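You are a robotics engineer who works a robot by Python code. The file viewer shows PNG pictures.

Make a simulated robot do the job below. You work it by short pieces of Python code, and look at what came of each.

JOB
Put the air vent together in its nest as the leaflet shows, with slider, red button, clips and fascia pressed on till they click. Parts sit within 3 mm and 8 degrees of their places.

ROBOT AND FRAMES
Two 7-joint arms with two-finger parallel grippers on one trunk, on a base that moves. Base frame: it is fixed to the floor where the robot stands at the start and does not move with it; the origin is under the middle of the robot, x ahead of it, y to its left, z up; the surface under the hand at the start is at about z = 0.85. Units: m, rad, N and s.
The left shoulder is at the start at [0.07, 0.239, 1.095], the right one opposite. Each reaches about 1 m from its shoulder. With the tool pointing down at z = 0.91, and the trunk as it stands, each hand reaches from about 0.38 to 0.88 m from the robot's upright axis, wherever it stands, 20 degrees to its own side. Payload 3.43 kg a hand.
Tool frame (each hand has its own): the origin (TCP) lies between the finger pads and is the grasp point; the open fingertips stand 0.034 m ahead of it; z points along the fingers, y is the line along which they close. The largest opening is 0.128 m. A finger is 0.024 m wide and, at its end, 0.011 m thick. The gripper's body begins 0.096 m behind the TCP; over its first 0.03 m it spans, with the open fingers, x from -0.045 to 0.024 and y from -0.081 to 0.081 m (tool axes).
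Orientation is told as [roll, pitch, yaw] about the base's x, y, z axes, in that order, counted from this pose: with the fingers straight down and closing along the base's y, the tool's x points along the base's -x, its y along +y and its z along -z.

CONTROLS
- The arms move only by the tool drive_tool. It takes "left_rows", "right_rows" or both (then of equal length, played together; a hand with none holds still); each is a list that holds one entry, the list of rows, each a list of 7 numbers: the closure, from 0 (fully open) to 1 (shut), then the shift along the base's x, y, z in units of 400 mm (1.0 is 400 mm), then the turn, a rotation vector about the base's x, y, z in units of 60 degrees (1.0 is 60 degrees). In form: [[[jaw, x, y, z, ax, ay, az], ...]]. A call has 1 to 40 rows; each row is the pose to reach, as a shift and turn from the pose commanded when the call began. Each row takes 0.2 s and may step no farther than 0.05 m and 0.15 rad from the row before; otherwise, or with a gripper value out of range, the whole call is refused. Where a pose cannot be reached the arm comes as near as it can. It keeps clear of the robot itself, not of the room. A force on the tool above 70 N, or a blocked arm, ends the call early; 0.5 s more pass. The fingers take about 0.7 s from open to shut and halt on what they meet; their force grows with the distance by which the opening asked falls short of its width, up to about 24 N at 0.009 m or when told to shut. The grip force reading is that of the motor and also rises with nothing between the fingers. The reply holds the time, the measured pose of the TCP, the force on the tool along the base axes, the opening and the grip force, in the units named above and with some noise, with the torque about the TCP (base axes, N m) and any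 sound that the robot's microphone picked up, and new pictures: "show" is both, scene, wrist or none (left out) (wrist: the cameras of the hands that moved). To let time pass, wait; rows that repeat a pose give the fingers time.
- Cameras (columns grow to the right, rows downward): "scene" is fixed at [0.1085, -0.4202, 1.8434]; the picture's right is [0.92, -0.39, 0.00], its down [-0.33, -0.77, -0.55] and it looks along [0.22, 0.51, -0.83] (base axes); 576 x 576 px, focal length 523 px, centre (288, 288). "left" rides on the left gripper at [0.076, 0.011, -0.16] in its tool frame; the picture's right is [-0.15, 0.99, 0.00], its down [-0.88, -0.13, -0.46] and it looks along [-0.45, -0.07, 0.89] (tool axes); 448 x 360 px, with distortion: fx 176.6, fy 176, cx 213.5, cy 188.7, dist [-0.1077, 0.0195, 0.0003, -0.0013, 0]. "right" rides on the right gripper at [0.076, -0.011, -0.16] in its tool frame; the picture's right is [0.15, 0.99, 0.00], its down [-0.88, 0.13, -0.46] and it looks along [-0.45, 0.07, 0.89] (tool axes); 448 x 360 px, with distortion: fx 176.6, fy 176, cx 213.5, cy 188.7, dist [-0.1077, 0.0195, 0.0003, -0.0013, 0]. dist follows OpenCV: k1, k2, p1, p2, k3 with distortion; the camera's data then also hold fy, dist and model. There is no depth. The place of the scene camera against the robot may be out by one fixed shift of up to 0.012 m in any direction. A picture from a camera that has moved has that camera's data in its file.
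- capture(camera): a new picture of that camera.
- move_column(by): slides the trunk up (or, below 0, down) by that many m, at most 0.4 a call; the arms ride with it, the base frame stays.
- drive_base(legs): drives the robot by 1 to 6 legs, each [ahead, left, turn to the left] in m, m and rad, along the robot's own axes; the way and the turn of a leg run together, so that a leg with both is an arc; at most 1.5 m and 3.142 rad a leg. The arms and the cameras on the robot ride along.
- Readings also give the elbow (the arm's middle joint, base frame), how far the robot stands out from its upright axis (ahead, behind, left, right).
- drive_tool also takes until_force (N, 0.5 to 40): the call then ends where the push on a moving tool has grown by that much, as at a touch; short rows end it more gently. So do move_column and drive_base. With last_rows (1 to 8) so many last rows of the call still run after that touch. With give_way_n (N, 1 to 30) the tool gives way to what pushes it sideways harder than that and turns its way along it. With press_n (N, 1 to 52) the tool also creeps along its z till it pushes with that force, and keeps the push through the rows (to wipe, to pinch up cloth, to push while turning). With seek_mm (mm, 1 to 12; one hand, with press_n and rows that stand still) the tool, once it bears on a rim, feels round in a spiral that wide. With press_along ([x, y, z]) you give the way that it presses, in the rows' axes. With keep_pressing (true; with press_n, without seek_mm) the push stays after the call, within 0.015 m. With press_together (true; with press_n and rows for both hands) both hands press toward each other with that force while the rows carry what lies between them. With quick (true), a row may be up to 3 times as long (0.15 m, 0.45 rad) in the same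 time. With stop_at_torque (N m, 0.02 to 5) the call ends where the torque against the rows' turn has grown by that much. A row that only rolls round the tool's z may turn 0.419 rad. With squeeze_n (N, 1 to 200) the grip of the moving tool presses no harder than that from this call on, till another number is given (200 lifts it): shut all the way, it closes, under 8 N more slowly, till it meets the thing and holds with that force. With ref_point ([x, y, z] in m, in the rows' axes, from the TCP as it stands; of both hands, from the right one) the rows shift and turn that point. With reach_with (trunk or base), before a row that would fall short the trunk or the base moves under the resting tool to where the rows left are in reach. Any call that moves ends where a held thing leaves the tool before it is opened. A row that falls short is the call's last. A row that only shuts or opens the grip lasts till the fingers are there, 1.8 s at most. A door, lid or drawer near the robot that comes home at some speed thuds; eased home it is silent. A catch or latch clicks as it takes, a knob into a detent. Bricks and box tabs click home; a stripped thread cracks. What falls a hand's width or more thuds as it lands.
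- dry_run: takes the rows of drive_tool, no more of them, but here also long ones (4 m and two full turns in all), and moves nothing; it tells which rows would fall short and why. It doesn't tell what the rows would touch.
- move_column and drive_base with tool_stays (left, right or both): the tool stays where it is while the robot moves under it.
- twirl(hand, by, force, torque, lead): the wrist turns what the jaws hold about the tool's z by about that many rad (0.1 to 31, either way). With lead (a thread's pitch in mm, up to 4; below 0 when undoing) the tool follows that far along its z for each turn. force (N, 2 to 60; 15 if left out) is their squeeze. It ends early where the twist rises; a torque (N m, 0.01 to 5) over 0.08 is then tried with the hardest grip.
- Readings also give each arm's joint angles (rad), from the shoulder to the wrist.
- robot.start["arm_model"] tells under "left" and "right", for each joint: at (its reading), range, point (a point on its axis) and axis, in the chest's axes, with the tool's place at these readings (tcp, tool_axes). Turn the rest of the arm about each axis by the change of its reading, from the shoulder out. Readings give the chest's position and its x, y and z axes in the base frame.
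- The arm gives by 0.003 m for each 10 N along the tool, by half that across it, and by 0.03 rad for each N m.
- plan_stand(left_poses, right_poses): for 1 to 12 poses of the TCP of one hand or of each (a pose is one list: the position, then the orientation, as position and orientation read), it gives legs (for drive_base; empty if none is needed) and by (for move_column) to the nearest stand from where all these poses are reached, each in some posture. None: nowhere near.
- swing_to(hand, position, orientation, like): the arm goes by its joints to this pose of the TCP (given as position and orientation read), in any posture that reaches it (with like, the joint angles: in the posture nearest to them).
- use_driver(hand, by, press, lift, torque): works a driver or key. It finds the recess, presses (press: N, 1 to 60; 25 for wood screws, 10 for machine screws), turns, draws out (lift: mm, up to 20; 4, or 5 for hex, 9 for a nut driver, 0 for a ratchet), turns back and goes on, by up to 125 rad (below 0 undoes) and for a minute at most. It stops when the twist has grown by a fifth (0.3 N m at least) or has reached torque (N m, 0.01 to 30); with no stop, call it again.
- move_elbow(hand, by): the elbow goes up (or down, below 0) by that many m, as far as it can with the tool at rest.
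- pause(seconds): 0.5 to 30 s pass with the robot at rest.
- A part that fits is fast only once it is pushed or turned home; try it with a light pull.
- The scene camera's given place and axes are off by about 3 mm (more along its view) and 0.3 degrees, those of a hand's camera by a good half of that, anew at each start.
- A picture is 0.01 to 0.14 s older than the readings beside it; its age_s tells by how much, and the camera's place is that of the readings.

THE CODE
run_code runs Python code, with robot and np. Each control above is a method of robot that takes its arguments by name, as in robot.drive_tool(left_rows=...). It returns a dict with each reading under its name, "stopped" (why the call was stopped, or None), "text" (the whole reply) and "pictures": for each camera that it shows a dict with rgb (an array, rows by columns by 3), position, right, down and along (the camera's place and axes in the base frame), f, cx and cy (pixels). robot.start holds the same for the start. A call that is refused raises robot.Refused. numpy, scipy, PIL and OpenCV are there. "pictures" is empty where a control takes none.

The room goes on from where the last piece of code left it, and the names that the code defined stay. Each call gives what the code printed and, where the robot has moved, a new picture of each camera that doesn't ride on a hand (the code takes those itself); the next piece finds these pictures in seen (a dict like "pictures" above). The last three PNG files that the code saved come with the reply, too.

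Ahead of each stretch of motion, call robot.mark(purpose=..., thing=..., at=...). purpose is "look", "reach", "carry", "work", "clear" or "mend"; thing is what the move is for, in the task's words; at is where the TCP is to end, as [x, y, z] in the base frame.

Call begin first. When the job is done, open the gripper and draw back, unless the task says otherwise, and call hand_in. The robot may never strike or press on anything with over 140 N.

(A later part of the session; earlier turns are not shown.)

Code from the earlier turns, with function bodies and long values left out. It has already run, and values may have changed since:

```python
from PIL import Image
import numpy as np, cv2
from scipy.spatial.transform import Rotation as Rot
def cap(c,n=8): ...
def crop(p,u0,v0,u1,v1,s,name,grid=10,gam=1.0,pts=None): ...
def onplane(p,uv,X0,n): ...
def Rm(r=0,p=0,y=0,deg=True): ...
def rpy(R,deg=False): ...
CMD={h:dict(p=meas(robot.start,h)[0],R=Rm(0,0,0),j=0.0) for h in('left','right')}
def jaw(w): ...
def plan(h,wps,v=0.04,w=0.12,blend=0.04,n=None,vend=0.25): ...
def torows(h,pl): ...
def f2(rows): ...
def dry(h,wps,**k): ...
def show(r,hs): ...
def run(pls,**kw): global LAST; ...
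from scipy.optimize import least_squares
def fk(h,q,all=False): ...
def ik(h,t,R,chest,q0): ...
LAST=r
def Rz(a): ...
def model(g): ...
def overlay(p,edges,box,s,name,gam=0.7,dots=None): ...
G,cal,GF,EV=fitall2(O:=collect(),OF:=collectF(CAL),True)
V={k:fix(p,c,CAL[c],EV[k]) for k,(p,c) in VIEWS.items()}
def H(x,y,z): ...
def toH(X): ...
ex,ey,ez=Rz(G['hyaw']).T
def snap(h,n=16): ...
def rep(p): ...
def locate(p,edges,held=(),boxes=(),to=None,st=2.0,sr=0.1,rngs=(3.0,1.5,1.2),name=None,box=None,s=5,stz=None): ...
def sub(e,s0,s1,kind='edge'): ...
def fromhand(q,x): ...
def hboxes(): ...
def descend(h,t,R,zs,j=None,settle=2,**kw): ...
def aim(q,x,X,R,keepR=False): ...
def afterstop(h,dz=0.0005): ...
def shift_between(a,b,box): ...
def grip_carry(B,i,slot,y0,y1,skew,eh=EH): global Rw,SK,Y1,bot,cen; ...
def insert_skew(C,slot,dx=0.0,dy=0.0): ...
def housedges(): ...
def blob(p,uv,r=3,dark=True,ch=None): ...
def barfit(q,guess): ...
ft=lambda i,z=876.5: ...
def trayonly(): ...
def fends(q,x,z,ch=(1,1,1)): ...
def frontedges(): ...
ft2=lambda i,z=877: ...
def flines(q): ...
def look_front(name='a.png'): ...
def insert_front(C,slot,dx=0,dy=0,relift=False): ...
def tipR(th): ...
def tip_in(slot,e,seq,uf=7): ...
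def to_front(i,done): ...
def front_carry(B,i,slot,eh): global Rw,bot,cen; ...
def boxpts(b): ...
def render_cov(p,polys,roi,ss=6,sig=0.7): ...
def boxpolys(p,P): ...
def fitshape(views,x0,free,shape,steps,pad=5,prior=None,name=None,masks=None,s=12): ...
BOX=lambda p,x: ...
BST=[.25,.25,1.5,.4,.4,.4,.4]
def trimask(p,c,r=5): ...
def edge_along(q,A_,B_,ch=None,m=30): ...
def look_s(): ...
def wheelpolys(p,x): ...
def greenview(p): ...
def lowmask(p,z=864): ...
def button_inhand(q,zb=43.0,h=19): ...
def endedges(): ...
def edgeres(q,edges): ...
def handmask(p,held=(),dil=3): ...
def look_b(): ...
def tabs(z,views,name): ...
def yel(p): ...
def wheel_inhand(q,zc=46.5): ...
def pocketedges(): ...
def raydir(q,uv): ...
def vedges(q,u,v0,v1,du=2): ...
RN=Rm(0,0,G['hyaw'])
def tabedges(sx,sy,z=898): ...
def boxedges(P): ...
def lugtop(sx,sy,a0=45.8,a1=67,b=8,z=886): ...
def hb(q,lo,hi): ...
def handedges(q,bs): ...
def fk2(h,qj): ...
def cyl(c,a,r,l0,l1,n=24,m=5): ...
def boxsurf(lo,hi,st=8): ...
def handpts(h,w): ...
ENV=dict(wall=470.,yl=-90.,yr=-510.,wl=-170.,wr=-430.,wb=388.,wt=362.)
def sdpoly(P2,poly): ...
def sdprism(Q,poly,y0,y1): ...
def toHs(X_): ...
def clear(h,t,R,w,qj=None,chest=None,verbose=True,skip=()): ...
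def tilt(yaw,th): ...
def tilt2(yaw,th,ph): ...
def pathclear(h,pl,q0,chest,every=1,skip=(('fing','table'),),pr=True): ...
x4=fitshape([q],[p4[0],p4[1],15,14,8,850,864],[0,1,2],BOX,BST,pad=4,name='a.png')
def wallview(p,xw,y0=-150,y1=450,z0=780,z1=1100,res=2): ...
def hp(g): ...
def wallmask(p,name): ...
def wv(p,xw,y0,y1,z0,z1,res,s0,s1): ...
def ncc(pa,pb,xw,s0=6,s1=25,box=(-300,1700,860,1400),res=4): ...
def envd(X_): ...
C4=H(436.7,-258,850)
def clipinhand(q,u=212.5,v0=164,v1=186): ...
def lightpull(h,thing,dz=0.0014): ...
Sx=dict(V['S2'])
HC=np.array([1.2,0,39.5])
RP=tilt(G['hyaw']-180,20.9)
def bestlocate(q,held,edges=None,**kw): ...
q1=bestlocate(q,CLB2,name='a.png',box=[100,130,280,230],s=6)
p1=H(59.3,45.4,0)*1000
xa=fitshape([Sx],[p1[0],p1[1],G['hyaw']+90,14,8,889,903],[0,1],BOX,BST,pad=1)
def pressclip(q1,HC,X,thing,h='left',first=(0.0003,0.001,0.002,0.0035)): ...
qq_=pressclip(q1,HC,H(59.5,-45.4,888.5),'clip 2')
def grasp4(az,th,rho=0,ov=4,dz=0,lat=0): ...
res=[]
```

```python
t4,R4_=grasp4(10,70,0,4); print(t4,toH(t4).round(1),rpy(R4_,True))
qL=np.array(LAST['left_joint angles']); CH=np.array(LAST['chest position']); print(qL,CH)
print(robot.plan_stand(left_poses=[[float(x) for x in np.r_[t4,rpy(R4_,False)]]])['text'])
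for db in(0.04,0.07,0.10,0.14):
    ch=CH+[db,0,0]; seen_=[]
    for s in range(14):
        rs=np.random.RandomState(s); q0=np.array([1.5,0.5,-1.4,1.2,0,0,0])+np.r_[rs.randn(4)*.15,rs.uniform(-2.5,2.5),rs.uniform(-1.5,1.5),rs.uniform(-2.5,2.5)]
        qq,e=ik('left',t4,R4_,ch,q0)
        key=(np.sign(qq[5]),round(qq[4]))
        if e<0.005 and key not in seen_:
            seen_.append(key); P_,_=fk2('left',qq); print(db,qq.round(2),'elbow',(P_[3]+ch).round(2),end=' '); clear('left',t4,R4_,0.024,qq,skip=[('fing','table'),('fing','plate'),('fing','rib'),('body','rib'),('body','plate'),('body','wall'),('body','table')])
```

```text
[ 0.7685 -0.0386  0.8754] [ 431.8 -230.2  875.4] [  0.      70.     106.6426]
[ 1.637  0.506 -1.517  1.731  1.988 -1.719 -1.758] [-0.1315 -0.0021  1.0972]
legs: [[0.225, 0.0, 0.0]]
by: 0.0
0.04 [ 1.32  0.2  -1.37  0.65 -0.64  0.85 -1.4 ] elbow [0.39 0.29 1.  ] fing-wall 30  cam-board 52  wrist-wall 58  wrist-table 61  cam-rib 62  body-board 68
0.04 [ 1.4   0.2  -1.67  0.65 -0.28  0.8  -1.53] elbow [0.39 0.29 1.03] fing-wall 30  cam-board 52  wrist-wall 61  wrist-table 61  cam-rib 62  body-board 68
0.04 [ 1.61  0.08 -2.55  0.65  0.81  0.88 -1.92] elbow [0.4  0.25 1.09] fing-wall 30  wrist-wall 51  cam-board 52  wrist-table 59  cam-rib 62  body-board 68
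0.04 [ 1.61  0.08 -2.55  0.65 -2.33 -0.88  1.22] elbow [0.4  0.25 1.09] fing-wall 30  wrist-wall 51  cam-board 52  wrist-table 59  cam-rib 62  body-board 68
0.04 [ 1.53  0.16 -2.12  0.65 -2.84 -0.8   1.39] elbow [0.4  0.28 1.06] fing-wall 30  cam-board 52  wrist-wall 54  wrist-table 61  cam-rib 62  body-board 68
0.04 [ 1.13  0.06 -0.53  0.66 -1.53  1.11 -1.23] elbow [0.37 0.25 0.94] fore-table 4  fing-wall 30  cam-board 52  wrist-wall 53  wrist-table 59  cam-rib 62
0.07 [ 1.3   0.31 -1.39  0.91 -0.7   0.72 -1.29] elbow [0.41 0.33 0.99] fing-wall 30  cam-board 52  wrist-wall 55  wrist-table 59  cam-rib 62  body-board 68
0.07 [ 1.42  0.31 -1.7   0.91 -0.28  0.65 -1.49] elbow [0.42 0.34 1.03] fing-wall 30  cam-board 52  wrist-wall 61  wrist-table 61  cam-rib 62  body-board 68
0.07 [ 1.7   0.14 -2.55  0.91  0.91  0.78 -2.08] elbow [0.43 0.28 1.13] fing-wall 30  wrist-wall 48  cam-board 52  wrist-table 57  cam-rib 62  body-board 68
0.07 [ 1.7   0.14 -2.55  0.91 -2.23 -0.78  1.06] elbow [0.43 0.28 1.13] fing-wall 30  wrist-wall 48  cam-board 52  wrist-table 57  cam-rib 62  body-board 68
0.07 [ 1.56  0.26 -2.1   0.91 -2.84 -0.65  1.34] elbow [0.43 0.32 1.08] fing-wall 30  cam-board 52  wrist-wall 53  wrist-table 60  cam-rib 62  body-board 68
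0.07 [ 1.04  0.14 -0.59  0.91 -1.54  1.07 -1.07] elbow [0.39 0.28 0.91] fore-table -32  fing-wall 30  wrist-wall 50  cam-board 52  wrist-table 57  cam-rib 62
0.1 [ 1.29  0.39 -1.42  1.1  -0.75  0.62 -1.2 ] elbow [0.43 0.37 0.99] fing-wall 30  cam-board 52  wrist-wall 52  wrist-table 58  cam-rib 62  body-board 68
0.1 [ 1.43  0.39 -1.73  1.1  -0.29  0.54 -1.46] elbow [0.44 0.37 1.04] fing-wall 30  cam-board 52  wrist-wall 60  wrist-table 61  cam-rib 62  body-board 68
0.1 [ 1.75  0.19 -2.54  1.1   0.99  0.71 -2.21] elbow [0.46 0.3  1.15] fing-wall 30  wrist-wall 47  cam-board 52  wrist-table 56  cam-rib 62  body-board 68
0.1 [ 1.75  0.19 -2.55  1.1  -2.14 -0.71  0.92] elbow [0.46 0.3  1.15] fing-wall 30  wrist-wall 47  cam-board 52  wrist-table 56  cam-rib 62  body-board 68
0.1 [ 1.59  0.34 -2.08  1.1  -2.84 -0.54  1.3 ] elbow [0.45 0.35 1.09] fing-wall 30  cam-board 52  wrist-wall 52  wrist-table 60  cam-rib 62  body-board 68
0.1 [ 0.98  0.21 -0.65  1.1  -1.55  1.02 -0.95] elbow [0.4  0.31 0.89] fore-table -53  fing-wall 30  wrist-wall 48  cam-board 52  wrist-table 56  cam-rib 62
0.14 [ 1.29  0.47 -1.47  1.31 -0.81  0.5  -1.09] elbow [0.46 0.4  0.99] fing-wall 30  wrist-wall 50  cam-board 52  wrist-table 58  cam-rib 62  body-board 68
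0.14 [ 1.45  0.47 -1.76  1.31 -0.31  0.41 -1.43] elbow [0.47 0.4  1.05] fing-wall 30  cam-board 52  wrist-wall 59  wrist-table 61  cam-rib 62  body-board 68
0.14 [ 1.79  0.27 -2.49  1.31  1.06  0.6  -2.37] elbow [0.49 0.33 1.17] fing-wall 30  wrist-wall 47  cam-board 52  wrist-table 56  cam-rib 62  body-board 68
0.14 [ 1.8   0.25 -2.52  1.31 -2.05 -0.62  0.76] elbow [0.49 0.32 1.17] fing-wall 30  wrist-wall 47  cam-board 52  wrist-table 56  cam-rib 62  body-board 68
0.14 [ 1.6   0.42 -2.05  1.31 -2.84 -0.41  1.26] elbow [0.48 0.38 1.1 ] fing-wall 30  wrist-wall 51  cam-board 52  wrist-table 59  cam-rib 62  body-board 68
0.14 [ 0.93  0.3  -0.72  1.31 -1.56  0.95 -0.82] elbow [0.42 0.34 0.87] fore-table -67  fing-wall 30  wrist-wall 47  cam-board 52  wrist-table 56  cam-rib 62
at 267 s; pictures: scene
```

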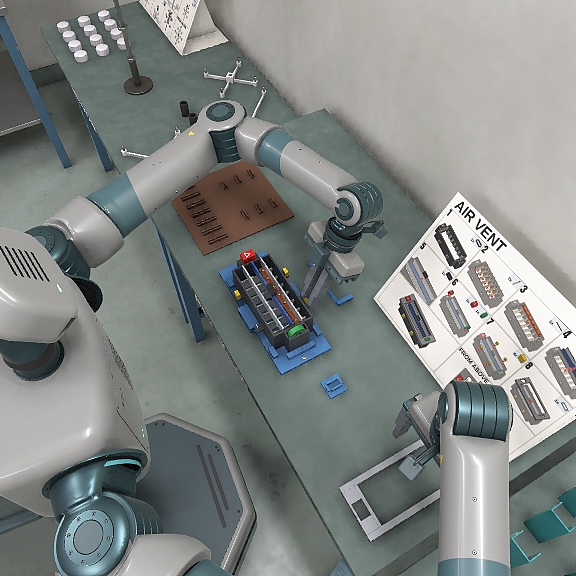

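```python
DB=0.045; ch=CH+[DB,0,0]
zt=R4_[:,2]; zh=np.r_[zt[:2],0]; zh/=np.linalg.norm(zh)
pre=t4-zh*0.20+[0,0,0.05]
up=H(125,-35,990); Rup=RP
qa_,e=ik('left',up+[DB,0,0],Rup,ch,qL); print('start',qa_.round(2),e)
qb_,e=ik('left',pre,R4_,ch,np.array([1.5,0.5,-1.6,1.3,-0.4,0.9,-1.5])); print('end',qb_.round(2),e,toH(pre).round(0))
for s in np.linspace(0,1,13):
    qq=qa_+(qb_-qa_)*s; p,R=fk('left',qq); p=p+ch; print(round(s,2),toH(p).round(0),R[:,2].round(2),end=' '); clear('left',p,R,0.024,qq)
qq=qb_
for d,dz in((0.15,0.035),(0.10,0.02),(0.05,0.008),(0.02,0.003),(0,0)):
    t_=t4-zh*d+[0,0,dz]; qq,e=ik('left',t_,R4_,ch,qq); print(d,qq.round(2),round(e,3),end=' '); clear('left',t_,R4_,0.026,qq)
t_=H(-59.5,-45.4,893.5)+[0,0,0.034]; qq,e=ik('left',t_,RN,ch,np.array([1.6,0.5,-1.4,2.3,-1.4,1.7,-1.2])); print(qq.round(2),e)
```

```text
start [ 1.71  0.47 -1.49  1.49  2.03 -1.86 -1.91] 4.4981271375085464e-05
end [ 1.45  0.67 -1.61  1.11 -0.37  0.84 -1.45] 8.982045607265328e-06 [397. -33. 925.]
0.0 [170. -40. 990.] [-0.35 -0.04 -0.93] cam-board 35  fing-board 88  body-board 92  wrist-board 100  fing-table 104  fing-plate 111
0.08 [241. -58. 963.] [-0.1  -0.15 -0.98] fing-board 7  body-board 36  cam-board 38  fing-table 75  fing-plate 77  body-rib 80
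0.17 [317. -64. 953.] [ 0.17 -0.22 -0.96] body-board -3  fing-board 7  cam-board 53  fing-table 63  fing-plate 67  body-rib 71
0.25 [389. -62. 958.] [ 0.43 -0.25 -0.87] body-board -3  fing-board 31  fing-table 66  cam-wall 70  fing-plate 70  fing-wall 72
0.33 [451. -54. 977.] [ 0.64 -0.26 -0.72] fing-wall 7  body-board 19  cam-wall 55  fing-board 62  body-wall 71  fing-table 85
0.42 [ 497.  -46. 1004.] [ 0.8  -0.29 -0.53] fing-wall -39  body-board 38  cam-wall 49  body-wall 51  fing-board 85  wrist-board 95
0.5 [ 524.  -42. 1032.] [ 0.88 -0.34 -0.34] fing-wall -71  body-wall 23  cam-wall 45  body-board 55  fing-board 100  wrist-board 107
0.58 [ 532.  -43. 1055.] [ 0.89 -0.43 -0.17] fing-wall -83  body-wall 5  cam-wall 48  body-board 68  fing-board 107  wrist-wall 111
0.67 [ 524.  -49. 1064.] [ 0.84 -0.54 -0.05] fing-wall -76  body-wall -2  cam-wall 56  body-board 76  wrist-wall 106  fing-board 110
0.75 [ 503.  -57. 1056.] [ 0.74 -0.68 -0.01] fing-wall -53  body-wall 0  cam-wall 68  body-board 79  wrist-wall 102  fing-board 108
0.83 [ 473.  -61. 1028.] [ 0.6  -0.8  -0.06] fing-wall -20  body-wall 10  cam-wall 81  body-board 86  wrist-wall 100  fing-board 102
0.92 [436. -55. 983.] [ 0.44 -0.88 -0.17] fing-wall 20  body-wall 26  cam-wall 96  wrist-wall 99  fing-board 99  fing-rib 101
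1.0 [397. -33. 925.] [ 0.27 -0.9  -0.34] body-wall 47  fing-table 53  fing-plate 55  fing-wall 65  body-table 66  wrist-wall 94
0.15 [ 1.43  0.58 -1.62  1.06 -0.37  0.79 -1.45] 0.0 fing-plate 34  fing-table 38  body-wall 38  fing-rib 50  body-table 51  fing-wall 55
0.1 [ 1.41  0.48 -1.61  0.98 -0.37  0.76 -1.46] 0.0 fing-rib 13  fing-plate 18  fing-table 22  body-wall 29  body-table 36  fing-wall 47
0.05 [ 1.4   0.36 -1.61  0.86 -0.37  0.76 -1.47] 0.0 fing-plate 7  fing-rib 7  fing-table 10  body-wall 21  body-plate 22  body-table 24
0.02 [ 1.39  0.28 -1.61  0.78 -0.37  0.77 -1.47] 0.0 fing-table 6  fing-plate 7  fing-rib 9  body-plate 15  body-wall 15  body-table 19
0 [ 1.38  0.23 -1.6   0.7  -0.37  0.78 -1.48] 0.0 fing-table 2  fing-plate 9  body-rib 10  fing-rib 10  body-wall 12  body-plate 12
[ 1.62  0.48 -1.38  2.48 -1.37  1.66 -1.01] 3.252528945153466e-05
at 267 s; pictures: none, as the robot has not moved
```

```python
_envd=envd
def envd(X_):
    d=_envd(X_); Q=toHs(X_); d['vent']=sdprism(Q,[(-66,850),(66,850),(66,936),(-66,936)],-120,120); return d
def swingcheck(qa_,qb_,ch,n=13):
    m=(1e9,)
    for s in np.linspace(0,1,n)[1:]:
        qq=qa_+(qb_-qa_)*s; p,R=fk('left',qq); r_=clear('left',p+ch,R,0.024,qq,verbose=False)[0]
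        if r_[1]<m[0]: m=(round(r_[1]),r_[0],round(s,2))
    return m
for up in(H(95,-20,1010),H(80,20,1030)):
    qa_,e=ik('left',up,RP,CH,qL)
    for xe,ye,ze,az,th in((150,30,1020,-10,60),(200,30,1020,-5,65),(200,80,1020,0,65),(250,60,1000,0,65),(250,100,1020,10,70),(120,60,1030,-15,55)):
        Re=tilt(G['hyaw']+90+az,-th); pe=H(xe,ye,ze)
        qb_,e=ik('left',pe,Re,CH,np.array([1.5,0.8,-1.55,1.8,-0.5,0.6,-1.4])); print(toH(up).round(0),(xe,ye,ze,az,th),qb_.round(2),round(e,3),swingcheck(qa_,qb_,CH))
```

```text
[  95.  -20. 1010.] (150, 30, 1020, -10, 60) [ 1.69  1.01 -1.65  1.7  -0.56  1.05 -1.2 ] 0.0 (11, ('fing', 'board'), np.float64(0.25))
[  95.  -20. 1010.] (200, 30, 1020, -5, 65) [ 1.63  0.97 -1.61  1.56 -0.49  1.02 -1.27] 0.0 (15, ('fing', 'board'), np.float64(0.25))
[  95.  -20. 1010.] (200, 80, 1020, 0, 65) [ 1.63  1.07 -1.61  1.59 -0.5   1.01 -1.25] 0.0 (27, ('fing', 'board'), np.float64(0.17))
[  95.  -20. 1010.] (250, 60, 1000, 0, 65) [ 1.59  0.94 -1.61  1.4  -0.48  1.04 -1.32] 0.0 (17, ('fing', 'board'), np.float64(0.17))
[  95.  -20. 1010.] (250, 100, 1020, 10, 70) [ 1.58  1.07 -1.58  1.52 -0.45  0.89 -1.27] 0.0 (28, ('fing', 'wall'), np.float64(0.5))
[  95.  -20. 1010.] (120, 60, 1030, -15, 55) [ 1.75  1.05 -1.65  1.73 -0.6   1.18 -1.19] 0.0 (9, ('fing', 'board'), np.float64(0.25))
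[  80.   20. 1030.] (150, 30, 1020, -10, 60) [ 1.69  1.01 -1.65  1.7  -0.56  1.05 -1.2 ] 0.0 (37, ('fing', 'board'), np.float64(0.25))
[  80.   20. 1030.] (200, 30, 1020, -5, 65) [ 1.63  0.97 -1.61  1.56 -0.49  1.02 -1.27] 0.0 (37, ('fing', 'board'), np.float64(0.25))
[  80.   20. 1030.] (200, 80, 1020, 0, 65) [ 1.63  1.07 -1.61  1.59 -0.5   1.01 -1.25] 0.0 (53, ('fing', 'wall'), np.float64(0.5))
[  80.   20. 1030.] (250, 60, 1000, 0, 65) [ 1.59  0.94 -1.61  1.4  -0.48  1.04 -1.32] 0.0 (27, ('fing', 'wall'), np.float64(0.5))
[  80.   20. 1030.] (250, 100, 1020, 10, 70) [ 1.58  1.07 -1.58  1.52 -0.45  0.89 -1.27] 0.0 (37, ('fing', 'wall'), np.float64(0.58))
[  80.   20. 1030.] (120, 60, 1030, -15, 55) [ 1.75  1.05 -1.65  1.73 -0.6   1.18 -1.19] 0.0 (35, ('fing', 'board'), np.float64(0.33))
at 267 s; pictures: none, as the robot has not moved
```

```python
S_=[];E2=[]
for xs,ys,zs,yw,th in((70,0,1000,-173,0),(60,20,1010,-173,0),(60,30,1020,-173,-10),(70,0,1010,-190,-10),(80,0,1000,-173,-15),(60,-10,1000,-173,-20)):
    Rs=tilt(yw,th); qa_,e=ik('left',H(xs,ys,zs),Rs,CH,qL); S_.append(((xs,ys,zs,yw,th),qa_,e))
for xe,ye,ze,az,th in((200,80,1000,0,65),(200,120,1000,5,70),(250,120,1000,10,70),(230,100,980,10,70),(280,130,980,10,70),(300,100,960,10,70)):
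    Re=tilt(G['hyaw']+90+az,-th); qb_,e=ik('left',H(xe,ye,ze),Re,CH,np.array([1.5,0.8,-1.55,1.8,-0.5,0.6,-1.4])); E2.append(((xe,ye,ze,az,th),qb_,e))
for a,qa_,e in S_:
    print(a,qa_.round(2),round(e,3))
    for b,qb_,e2 in E2: print('    ',b,swingcheck(qa_,qb_,CH,n=11))
```

```text
(70, 0, 1000, -173, 0) [ 1.78  0.65 -1.46  2.    1.83 -1.71 -1.64] 0.0
     (200, 80, 1000, 0, 65) (19, ('fing', 'board'), np.float64(0.3))
     (200, 120, 1000, 5, 70) (27, ('fing', 'board'), np.float64(0.3))
     (250, 120, 1000, 10, 70) (20, ('fing', 'board'), np.float64(0.3))
     (230, 100, 980, 10, 70) (22, ('fing', 'board'), np.float64(0.3))
     (280, 130, 980, 10, 70) (13, ('fing', 'board'), np.float64(0.3))
     (300, 100, 960, 10, 70) (4, ('fing', 'board'), np.float64(0.3))
(60, 20, 1010, -173, 0) [ 1.8   0.7  -1.44  2.03  1.86 -1.73 -1.65] 0.0
     (200, 80, 1000, 0, 65) (35, ('fing', 'board'), np.float64(0.4))
     (200, 120, 1000, 5, 70) (44, ('fing', 'board'), np.float64(0.3))
     (250, 120, 1000, 10, 70) (37, ('fing', 'board'), np.float64(0.3))
     (230, 100, 980, 10, 70) (40, ('fing', 'board'), np.float64(0.3))
     (280, 130, 980, 10, 70) (28, ('fing', 'board'), np.float64(0.3))
     (300, 100, 960, 10, 70) (19, ('fing', 'board'), np.float64(0.3))
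(60, 30, 1020, -173, -10) [ 1.83  0.73 -1.42  2.16  1.74 -1.72 -1.58] 0.0
     (200, 80, 1000, 0, 65) (54, ('fing', 'board'), np.float64(0.4))
     (200, 120, 1000, 5, 70) (62, ('fing', 'board'), np.float64(0.4))
     (250, 120, 1000, 10, 70) (51, ('fing', 'board'), np.float64(0.4))
     (230, 100, 980, 10, 70) (51, ('fing', 'board'), np.float64(0.4))
     (280, 130, 980, 10, 70) (40, ('fing', 'board'), np.float64(0.4))
     (300, 100, 960, 10, 70) (24, ('fing', 'board'), np.float64(0.4))
(70, 0, 1010, -190, -10) [ 1.79  0.69 -1.41  2.12  1.7  -1.68 -1.87] 0.0
     (200, 80, 1000, 0, 65) (38, ('fing', 'board'), np.float64(0.4))
     (200, 120, 1000, 5, 70) (47, ('fing', 'board'), np.float64(0.4))
     (250, 120, 1000, 10, 70) (35, ('fing', 'board'), np.float64(0.4))
     (230, 100, 980, 10, 70) (35, ('fing', 'board'), np.float64(0.4))
     (280, 130, 980, 10, 70) (22, ('fing', 'board'), np.float64(0.4))
     (300, 100, 960, 10, 70) (7, ('fing', 'board'), np.float64(0.4))
(80, 0, 1000, -173, -15) [ 1.79  0.67 -1.46  2.15  1.6  -1.69 -1.53] 0.0
     (200, 80, 1000, 0, 65) (32, ('fing', 'board'), np.float64(0.4))
     (200, 120, 1000, 5, 70) (41, ('fing', 'board'), np.float64(0.4))
     (250, 120, 1000, 10, 70) (29, ('fing', 'board'), np.float64(0.4))
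     (230, 100, 980, 10, 70) (30, ('fing', 'board'), np.float64(0.4))
     (280, 130, 980, 10, 70) (15, ('fing', 'board'), np.float64(0.4))
     (300, 100, 960, 10, 70) (1, ('fing', 'board'), np.float64(0.4))
(60, -10, 1000, -173, -20) [ 1.8   0.64 -1.45  2.26  1.53 -1.71 -1.41] 0.0
     (200, 80, 1000, 0, 65) (51, ('fing', 'board'), np.float64(0.4))
     (200, 120, 1000, 5, 70) (46, ('fing', 'board'), np.float64(0.4))
     (250, 120, 1000, 10, 70) (32, ('fing', 'board'), np.float64(0.4))
     (230, 100, 980, 10, 70) (34, ('fing', 'board'), np.float64(0.4))
     (280, 130, 980, 10, 70) (15, ('fing', 'board'), np.float64(0.4))
     (300, 100, 960, 10, 70) (2, ('fing', 'board'), np.float64(0.4))
at 267 s; pictures: none, as the robot has not moved
```

```python
SH=np.array([0.06,0.07,0]); ch=CH+SH
def arc(p0,p1,y0,y1,th0,th1,n,j=None,lift=0):
    return [(p0+(p1-p0)*s+[0,0,lift*np.sin(np.pi*s)],tilt(y0+(y1-y0)*s,th0+(th1-th0)*s),j) for s in np.arange(1,n+1)/n]
Y4=G['hyaw']+100
upb=H(105,-40,985)            # lifted pose before the drive
st=upb+SH
mid=H(250,60,985); 
wl=arc(st,mid,-173.4,20,20.9,0,4)+arc(mid,pre,20,Y4,0,-70,4)
saved=dict(CMD['left']); CMD['left']=dict(p=st,R=RP,j=jaw(0.026))
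pl_=plan('left',wl,v=0.04,w=0.145,blend=0.03); print(len(pl_)); q0_,e=ik('left',st,RP,ch,qL)
qe=pathclear('left',pl_,q0_,ch); print(qe.round(2)); CMD['left']=saved
for j3 in(-1.5,-1.4,-1.25):
  for t_ in(pre,t4):
    def f(q_):
        p,Rt=fk('left',q_); return np.r_[(p+ch-t_)*10,Rot.from_matrix(Rt@R4_.T).as_rotvec(),q_[2]-j3]
    qq=least_squares(f,qe).x; P_,_=fk2('left',qq); print(j3,qq.round(2),'elbow',toH(P_[3]+ch).round(0))
# dry run from the present stand, all poses shifted back by SH
wd=[(upb,RP,jaw(0.026))]+[(p-SH,R,j) for p,R,j in wl]+[(t4-zh*0.1+[0,0,0.02]-SH,None,None),(t4-SH,None,None)]
pl2=plan('left',wd,v=0.05,w=0.2,blend=0.02); print(len(pl2))
c=CMD['left']; rows=[]; 
pl2=[pl2[int(round(i))] for i in np.linspace(0,len(pl2)-1,min(40,len(pl2)))]
print(robot.dry_run(left_rows=f2(torows('left',pl2)))['text'])
```

```text
39
0:fing-vent 86 | 1:fing-vent 87 | 2:fing-vent 88 | 3:fing-vent 89 | 4:fing-vent 91 | 5:fing-vent 94 | 6:fing-vent 97 | 7:fing-vent 101 | 8:fing-vent 105 | 9:fing-board 110 | 10:fing-board 112 | 11:fing-board 116 | 12:fing-board 121 | 13:fing-board 123 | 14:fing-board 121 | 15:fing-board 119 | 16:fing-board 117 | 17:fing-board 117 | 18:fing-board 117 | 19:fing-board 117 | 20:body-board 117 | 21:body-board 110 | 22:body-board 106 | 23:body-board 104 | 24:body-board 100 | 25:body-board 91 | 26:body-board 81 | 27:body-board 80 | 28:wrist-wall 69 | 29:wrist-wall 54 | 30:wrist-wall 43 | 31:wrist-wall 39 | 32:wrist-wall 40 | 33:wrist-wall 43 | 34:body-wall 45 | 35:body-wall 48 | 36:body-wall 48 | 37:body-wall 47 | 38:body-wall 47
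[ 1.41  0.63 -1.54  1.24  2.62 -0.69  1.84]
-1.5 [ 1.39  0.63 -1.5   1.24  2.57 -0.7   1.87] elbow [  87.  384. 1037.]
-1.5 [ 1.35  0.15 -1.5   0.76  2.58 -0.68  1.79] elbow [ 123.  185. 1007.]
-1.4 [ 1.34  0.63 -1.4   1.24  2.46 -0.73  1.94] elbow [  85.  383. 1021.]
-1.4 [ 1.31  0.15 -1.4   0.76  2.44 -0.71  1.85] elbow [120. 184. 996.]
-1.25 [ 1.26  0.61 -1.25  1.24  2.3  -0.79  2.02] elbow [ 81. 378. 998.]
-1.25 [ 1.27  0.14 -1.25  0.76  2.26 -0.75  1.91] elbow [116. 180. 981.]
34
left hand would fall short: row 18, 19, 20, 21, 22, 23, 24, 25, 26, 27, 28, 29, 30, 31, 32, 33, 34 (row 18: joint 6, 7 at its end (1 is at the shoulder); short by 0.004 m and 2.129 rad; another posture of the arm reaches the last pose; with reach_with the robot looks for a place from which the rows are in reach)
at 267 s; pictures: scene
```

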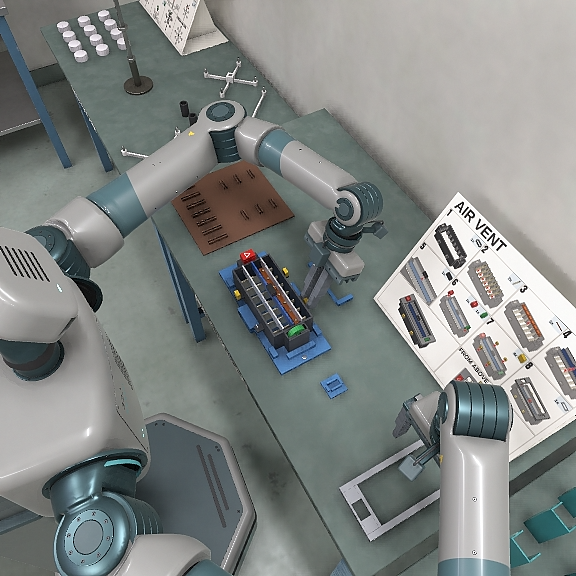

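```python
def torows(h,pl):
    c=CMD[h]; rows=[]; last=np.zeros(3)
    for p,R,j in pl:
        rv=Rot.from_matrix(R@c['R'].T).as_rotvec(); n=np.linalg.norm(rv)
        if n>1e-6:
            alt=rv*(1-2*np.pi/n)
            if np.linalg.norm(alt-last)<np.linalg.norm(rv-last): rv=alt
        last=rv; rows.append([j,*((p-c['p'])/0.4),*(rv/np.radians(60))])
    return [rows]
rows=np.array(torows('left',pl2)[0]); print((np.linalg.norm(np.diff(rows[:,4:],axis=0),axis=1)*np.pi/3).round(2))
print(robot.dry_run(left_rows=f2(torows('left',pl2)))['text'])
```

```text
[0.   0.17 0.2  0.2  0.2  0.2  0.2  0.2  0.2  0.2  0.2  0.2  0.2  0.2  0.2  0.2  0.21 0.21 0.27 0.3  0.32 0.35 0.38 0.42 0.45 0.48 0.5  0.34 0.
 0.   0.   0.   0.  ]
every row is in reach
at 267 s; pictures: scene
```

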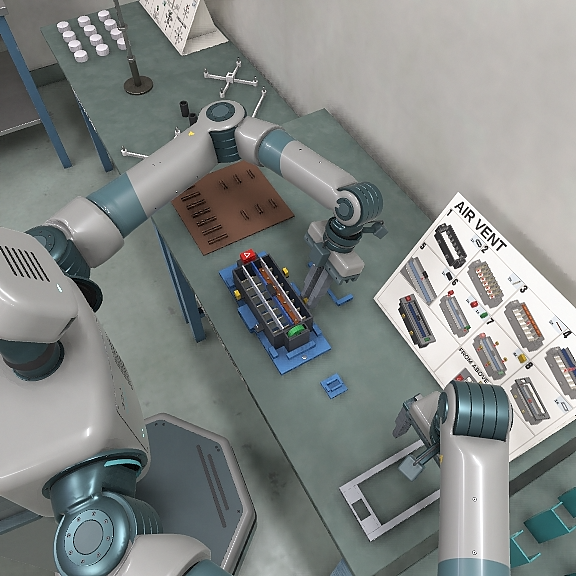

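```python
c=CMD['left']; p0=c['p']-[0,0,0.001]+ex*0.001
robot.mark(purpose='clear',thing='clip 2',at=[float(x) for x in H(130,-20,990)])
r=run({'left':[(p0,c['R'],jaw(0.022))]*3})
wl=[(p0+ex*0.015+[0,0,0.035],None,None)]+arc(p0+ex*0.015+[0,0,0.035],H(140,-15,992),-173.4,-45,20.9,3,3,j=jaw(0.026))
pl_=plan('left',wl,v=0.04,w=0.145,blend=0.03); pathclear('left',pl_,LAST['left_joint angles'],CH)
r=run({'left':pl_})
def drive(legs,**kw):
    global LAST
    b0=np.array(LAST['robot x, y, heading']); r=robot.drive_base(legs=legs,**kw); LAST=r; b1=np.array(r['robot x, y, heading']); dR=Rz(np.degrees(b1[2]-b0[2]))
    for h in CMD:
        CMD[h]['p']=np.r_[b1[:2],0]+dR@(CMD[h]['p']-np.r_[b0[:2],0]); CMD[h]['R']=dR@CMD[h]['R']
    print(b0,b1); show(r,['left','right']); return r
robot.mark(purpose='reach',thing='clip 4',at=[float(x) for x in t4])
r=drive([[0.06,0.07,0.0]])
CH=np.array(LAST['chest position']); print(CH)
qs=cap('scene',16); Sx=dict(V['S2']); Sx['rgb']=qs['rgb']; Sx['rgbf']=qs['rgbf']; crop(Sx,210,235,340,380,7,'c.png',gam=0.8)
q=snap('left',16); rep(q); LH1=q; Image.fromarray(cv2.resize(q['rgb'],None,fx=2.4,fy=2.4,interpolation=cv2.INTER_CUBIC)).save('a.png')
```

```text
left p [0.387  0.1042 0.9275] rpy [  -0.1  -20.5 -173.2] err mm [-3.6  1.1  0. ] F [-0.6, -0.9, -0.1] M [-0.02, 0.02, -0.02] w 0.0217 g 0.1 elb [0.3209, 0.4165, 1.1241]
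   None ['clock: 267.9', "left joints allow a turn about the tool's z of: [1.222, -5.236]"]
0:fing-vent -10 | 1:fing-vent -2 | 2:fing-vent 1 | 3:fing-vent 2 | 4:fing-vent 5 | 5:fing-vent 7 | 6:fing-vent 10 | 7:fing-vent 13 | 8:fing-vent 17 | 9:fing-vent 22 | 10:fing-vent 27 | 11:fing-vent 32 | 12:fing-vent 36 | 13:fing-vent 39 | 14:fing-vent 42 | 15:fing-vent 46 | 16:fing-vent 50 | 17:fing-vent 52 | 18:fing-vent 53
left p [0.4523 0.1417 0.992 ] rpy [ -0.2  -2.6 -45.3] err mm [-1.4  0.3  0. ] F [0.5, 0.1, -0.4] M [0.0, 0.02, -0.02] w 0.0256 g 0.1 elb [0.2842, 0.4514, 1.2285]
   None ['clock: 272.1', "left joints allow a turn about the tool's z of: [3.316, -2.967]"]
[-0.1375 -0.0016 -0.001 ] [-0.074   0.0719  0.003 ]
left p [0.5119 0.2127 0.9911] rpy [ -0.1  -2.7 -45.4] err mm [-4.8 -4.6 -0.9] F [0.1, 0.1, 0.0] M [0.04, 0.03, -0.04] w 0.0256 g 0.0 elb [0.3374, 0.5198, 1.2252]
right p [ 0.4566 -0.2348  1.0013] rpy [0.5 0.1 3.8] err mm [-3.1 -5.4  1.3] F [-0.8, 0.1, 0.1] M [0.04, 0.02, 0.0] w 0.1274 g 0.1 elb [0.2592, -0.5028, 1.1555]
   None ['clock: 274.1']
[-0.0737  0.0701  1.0961]
tool [511.9 212.3 991. ] [ -0.08  -2.74 -45.42] minus cmd [-4.8 -5.  -1. ] [ 0.13  0.24 -0.65]
at 274 s; pictures: scene, c.png, a.png
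```

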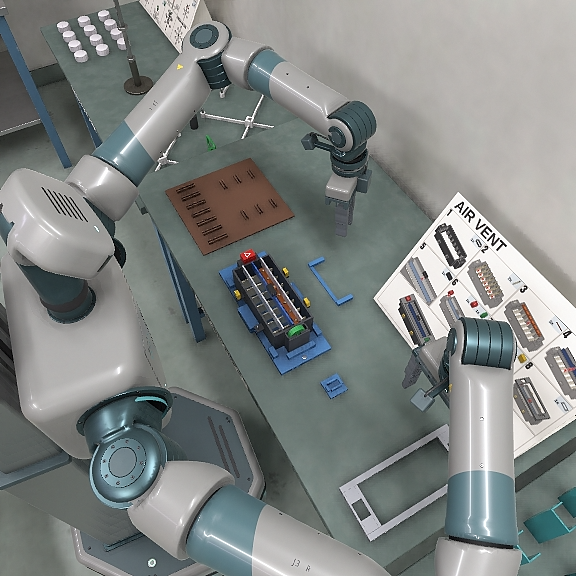

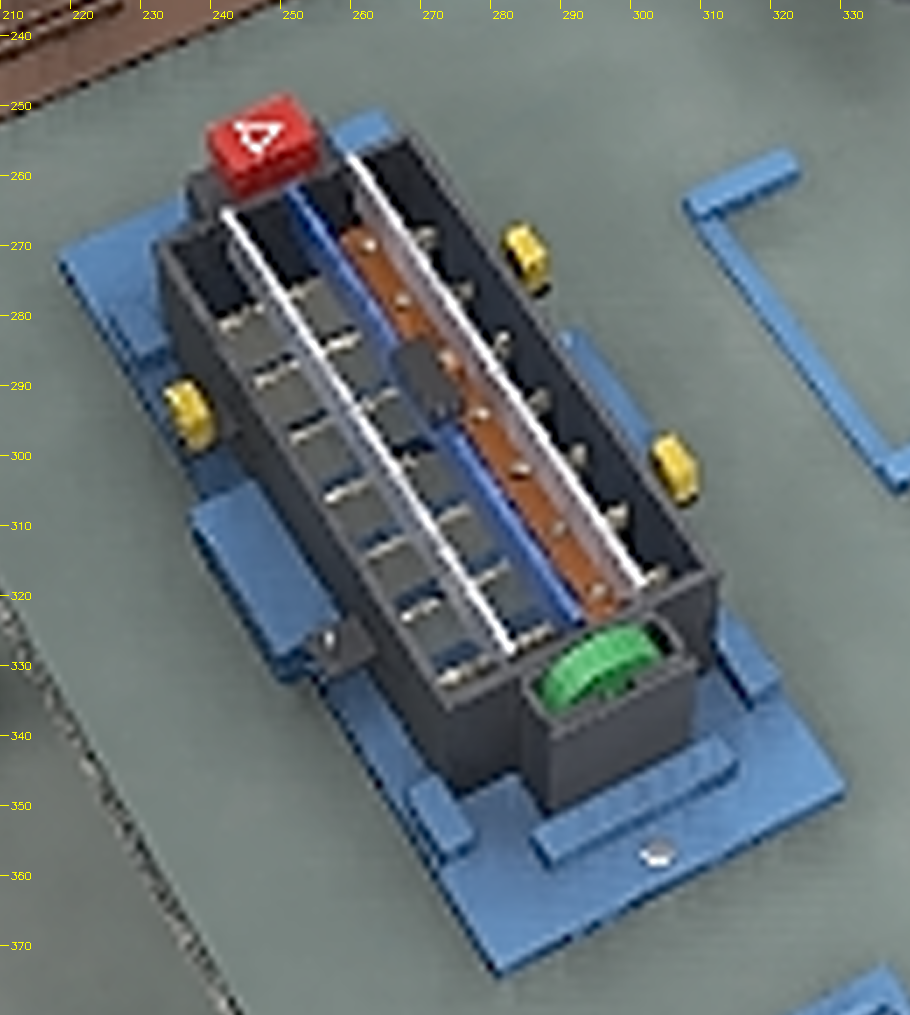

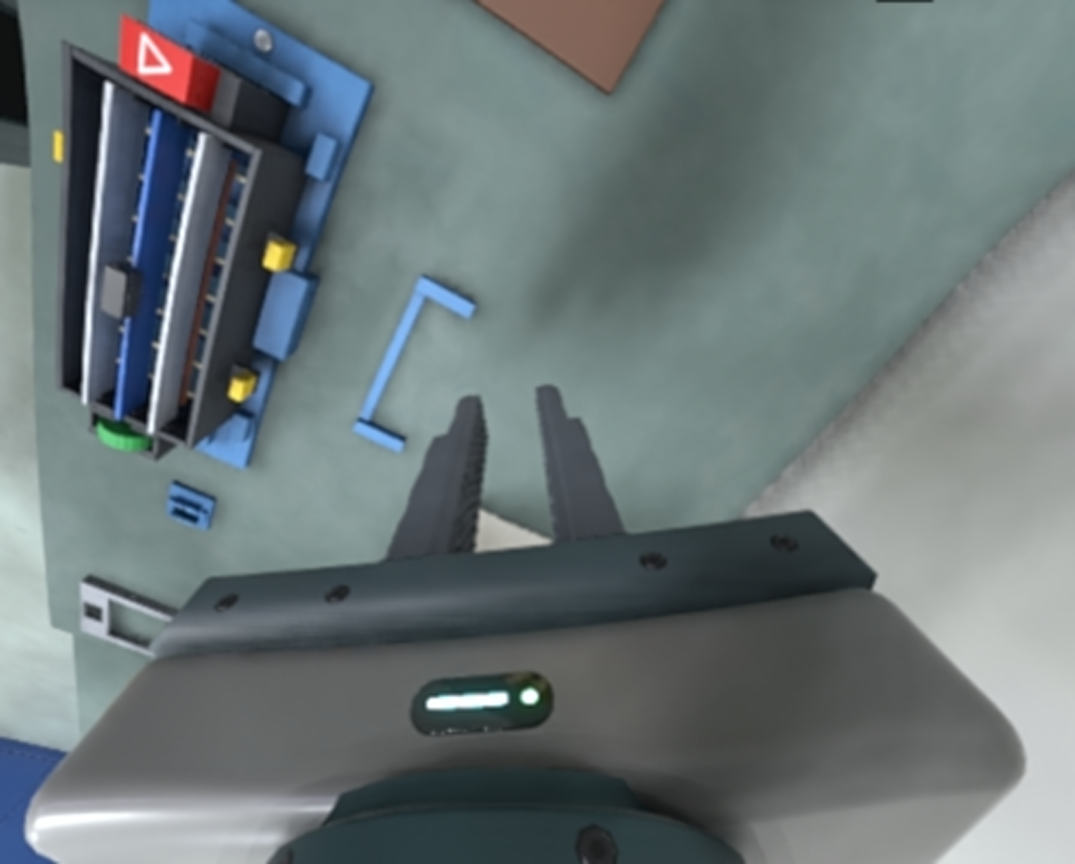

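```python
CMD['left']['p']=np.array(LAST['left_position'])+[0.001,-0.0002,0.0003]; CMD['left']['R']=tilt(-45.05,3)
CMD['right']['p']=np.array([0.395,-0.305,1.0])+[0.0593,0.0703,0]; CMD['right']['R']=Rm(0,0,4)
q=snap('left',16); rep(q)
E_=model(G); q1=locate(q,housedges()+[sub(E_['plL'],.03,.97),sub(E_['plF'],.01,.14),sub(E_['plF'],.86,.99)],(),hboxes(),toH,stz=1.5,name='a.png',box=[10,0,200,200],s=5)
c=CMD['left']
wl=[(H(235,48,990),tilt(-8,0),None),(H(265,48,988),tilt(30,-5),None),(H(315,30,972),tilt(78,-33),None),(pre,R4_,None),(t4-zh*0.125+[0,0,0.03],None,None)]
pl_=plan('left',wl,v=0.04,w=0.13,blend=0.03); qe=pathclear('left',pl_,LAST['left_joint angles'],CH); print(qe.round(2))
rows=np.array(torows('left',pl_)[0]); print((np.linalg.norm(np.diff(rows[:,4:],axis=0),axis=1)*np.pi/3).round(3))
dry('left',wl+[(t4,None,None)],v=0.04,w=0.13,blend=0.03);
```

```text
tool [511.9 212.3 991. ] [ -0.08  -2.74 -45.42] minus cmd [-1.  -0.2 -0.4] [ 0.13  0.24 -0.38]
locate: shift [ 0.83  1.26 -3.04] turn [-0.44  0.57  0.5 ] sd [0.26 0.57 0.94] edge res [0.0, 0.3, 0.2, 0.4, -0.1, -0.0, -0.0, -0.7, -0.5]
tool [512.7 213.6 988. ] [ -0.79  -2.65 -44.89] minus cmd [-0.2  1.1 -3.4] [-0.32  0.81  0.12]
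0:fing-vent 120 | 1:fing-board 124 | 2:fing-board 120 | 3:fing-board 117 | 4:fing-board 115 | 5:body-board 111 | 6:body-board 102 | 7:body-board 95 | 8:body-board 92 | 9:body-board 91 | 10:body-board 92 | 11:body-board 89 | 12:body-board 88 | 13:body-board 91 | 14:fing-board 97 | 15:wrist-wall 95 | 16:wrist-wall 89 | 17:wrist-wall 84 | 18:wrist-wall 81 | 19:body-wall 75 | 20:body-wall 69 | 21:body-wall 65 | 22:body-wall 59 | 23:body-wall 52 | 24:body-wall 46 | 25:fing-plate 37 | 26:fing-plate 31 | 27:fing-plate 29
[ 1.39  0.47 -1.54  1.11  2.6  -0.65  1.85]
[0.097 0.129 0.129 0.129 0.129 0.129 0.129 0.129 0.129 0.128 0.129 0.131 0.131 0.132 0.132 0.132 0.132 0.133 0.149 0.15  0.151 0.153 0.154 0.125
 0.005 0.    0.   ]
31 rows: every row is in reach
at 274 s; pictures: scene, a.png
```

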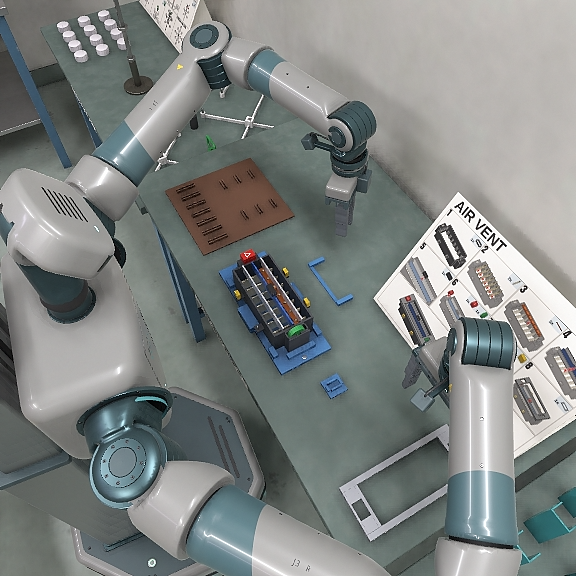

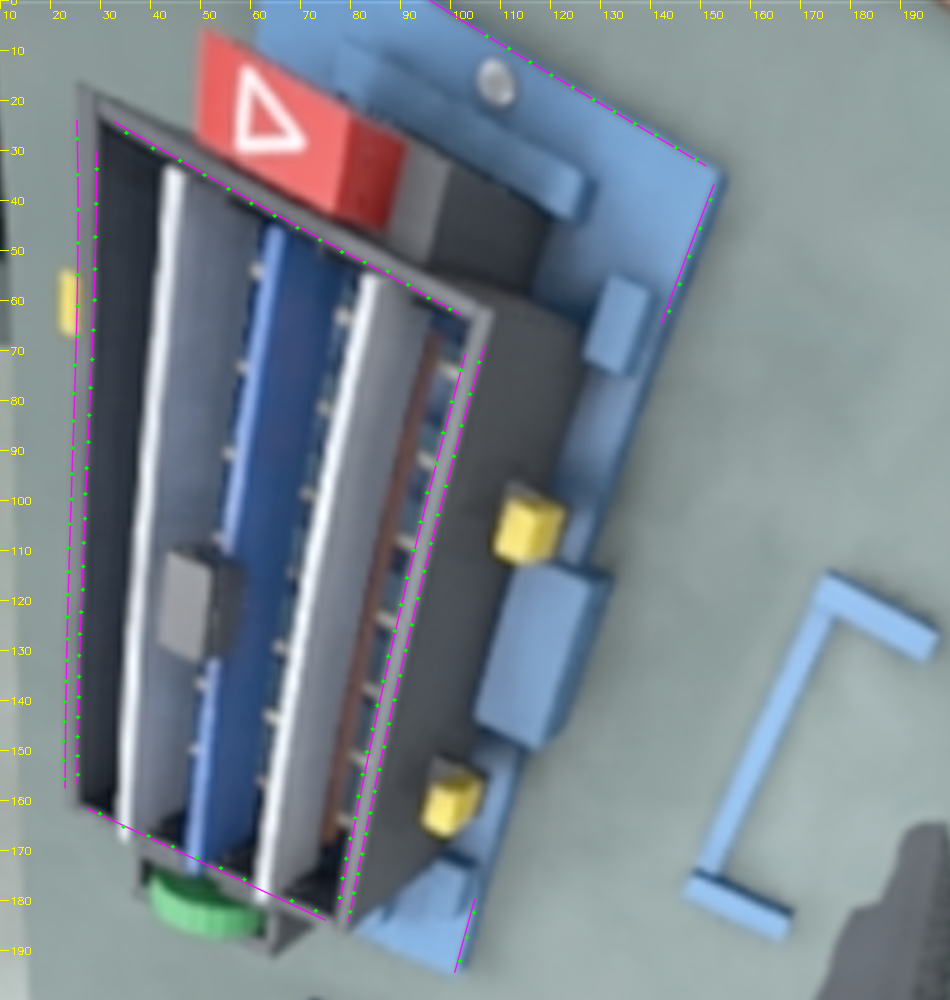

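```python
pl_=plan('left',wl,v=0.04,w=0.122,blend=0.03)
r=run({'left':pl_}); print(r['left_joint angles'])
q=snap('left',24); rep(q); LK4=q
Image.fromarray(cv2.resize(q['rgb'],None,fx=2.6,fy=2.6,interpolation=cv2.INTER_CUBIC)).save('a.png')
LE=[(H(401,-90,854),H(399,-505,854)),(H(208,-89.5,854),H(401,-89.5,854)),(H(389,-171,854),H(331,-171,1055)),(H(230,-171,854),H(389,-171,854)),(H(389,-421,854),H(331,-421,1055)),(H(300,-421,854),H(389,-421,854)),(H(468,0,850),H(468,-550,850))]
overlay(q,LE+boxedges(boxpts(x4)),np.array([100,60,340,240]),4.5,'b.png');
```

```text
left p [0.7305 0.0823 0.9039] rpy [ -0.3  70.  106.1] err mm [-2.2  1.2 -1.5] F [0.0, -0.6, 0.8] M [0.01, 0.03, 0.02] w 0.0256 g 0.0 elb [0.3777, 0.476, 1.009]
   None ['clock: 280.4', "left joints allow a turn about the tool's z of: [5.061, -1.222]"]
[1.344, 0.471, -1.429, 1.141, 2.443, -0.672, 1.937]
tool [730.9  81.9 904.2] [ -0.54  70.03 105.96] minus cmd [-1.8  0.8 -1.2] [ 0.02 -0.19 -0.18]
at 280 s; pictures: scene, a.png, b.png
```

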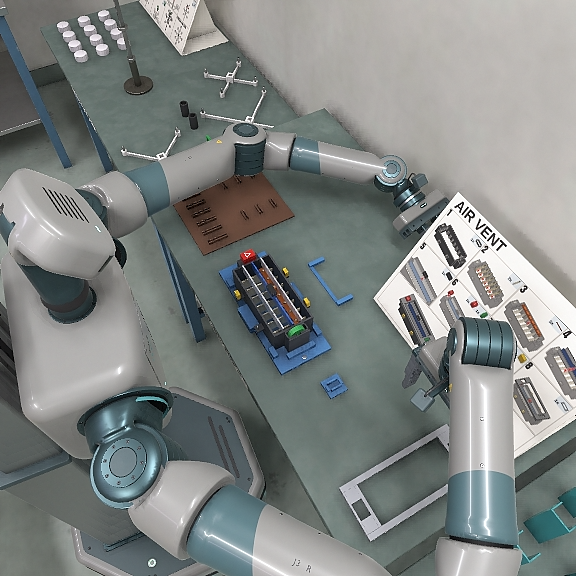

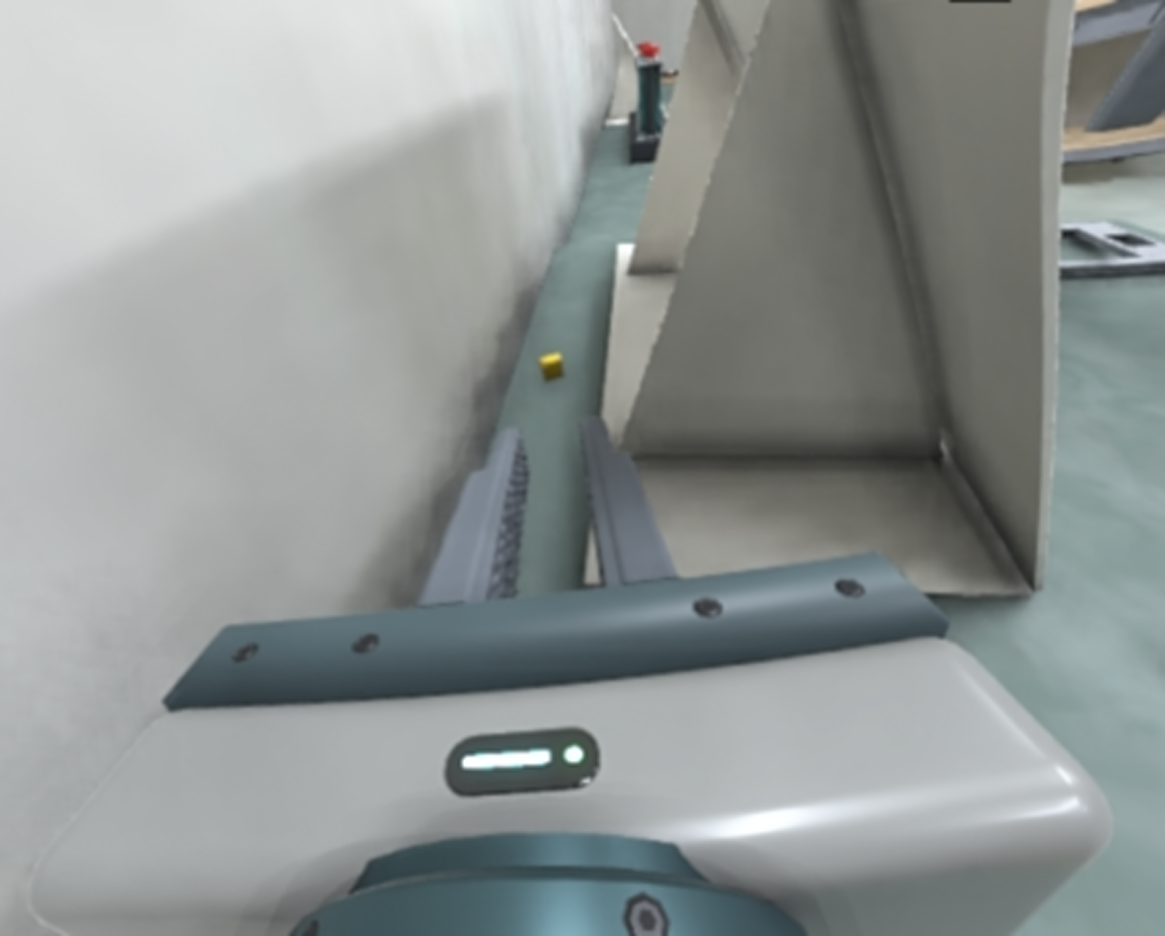

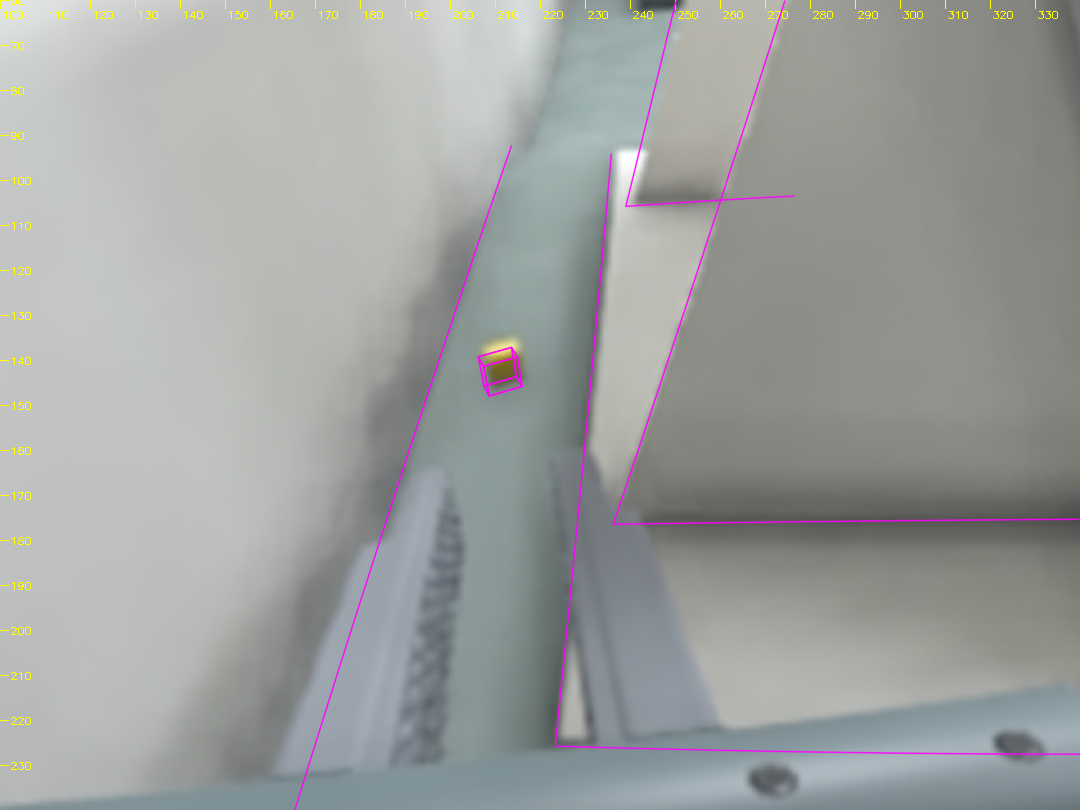

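```python
q=LK4
x4n=fitshape([q],x4,[0,1,2],BOX,BST,pad=3,name='c.png'); print(toH(np.r_[x4n[:2],0]/1000))
print([toH(onplane(q,np.array([uv],float),H(0,-171,850),ey)).round(1) for uv in[(273,60),(257.5,108),(241,158)]])
C4=H(436.3,-259,850); t4,R4_=grasp4(11,70,0,6,dz=2.5); zh=np.r_[R4_[:2,2],0]; zh/=np.linalg.norm(zh)
clear('left',t4,R4_,0.024)
e=np.array([-1.8,0.8,-1.2])/1000
wl=[(t4-zh*0.085+ex*0.003+[0,0,0.02]-e,R4_,None),(t4-zh*0.05+ex*0.002+[0,0,0.011]-e,None,None),(t4-zh*0.025+ex*0.001+[0,0,0.005]-e,None,None)]
pl_=plan('left',wl,v=0.012,blend=0.02); pathclear('left',[(p+e,R,j) for p,R,j in pl_],LAST['left_joint angles'],CH)
r=run({'left':pl_},until_force=5); print(r['left_joint angles'])
q=snap('left',24); rep(q); LK5=q
overlay(q,LE+boxedges(boxpts(x4)),np.array([130,100,370,260]),4.5,'b.png')
x4m=fitshape([q],x4n,[0,1,2],BOX,BST,pad=3,name='a.png',masks=[handmask(q,dil=1)]); print(toH(np.r_[x4m[:2],0]/1000))
```

```text
fit [776.26 -70.82  24.14  14.     8.   850.   864.  ] rms 4.6 it 9
[ 435.8203 -263.1259    0.    ]
[array([ 349.3, -171. ,  995.5]), array([ 362.1, -171. ,  952.2]), array([ 381.2, -171. ,  887.1])]
fing-table 5  body-rib 5  fing-rib 10  fing-plate 11  body-wall 14  body-plate 14
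0:fing-rib 25 | 1:fing-rib 20 | 2:fing-rib 14 | 3:fing-rib 14 | 4:fing-rib 15 | 5:fing-rib 14 | 6:fing-rib 9 | 7:fing-rib 9 | 8:fing-rib 9 | 9:fing-rib 9 | 10:fing-rib 9
left p [ 0.7624 -0.0178  0.8846] rpy [  0.   70.  107.4] err mm [-1.1  0.7  0.5] F [-0.3, 0.3, -0.2] M [0.0, 0.02, 0.01] w 0.0256 g 0.0 elb [0.4023, 0.3756, 0.9987]
   None ['clock: 286.1', "left joints allow a turn about the tool's z of: [5.061, -1.222]"]
[1.325, 0.223, -1.396, 0.892, 2.384, -0.661, 1.936]
tool [762.5 -17.9 884.6] [ -0.14  70.02 107.25] minus cmd [-1.   0.6  0.5] [-0.   -0.05 -0.26]
fit [778.08 -71.87  28.32  14.     8.   850.   864.  ] rms 6.3 it 9
[ 437.5032 -264.3771    0.    ]
at 286 s; pictures: scene, c.png, b.png, a.png
```

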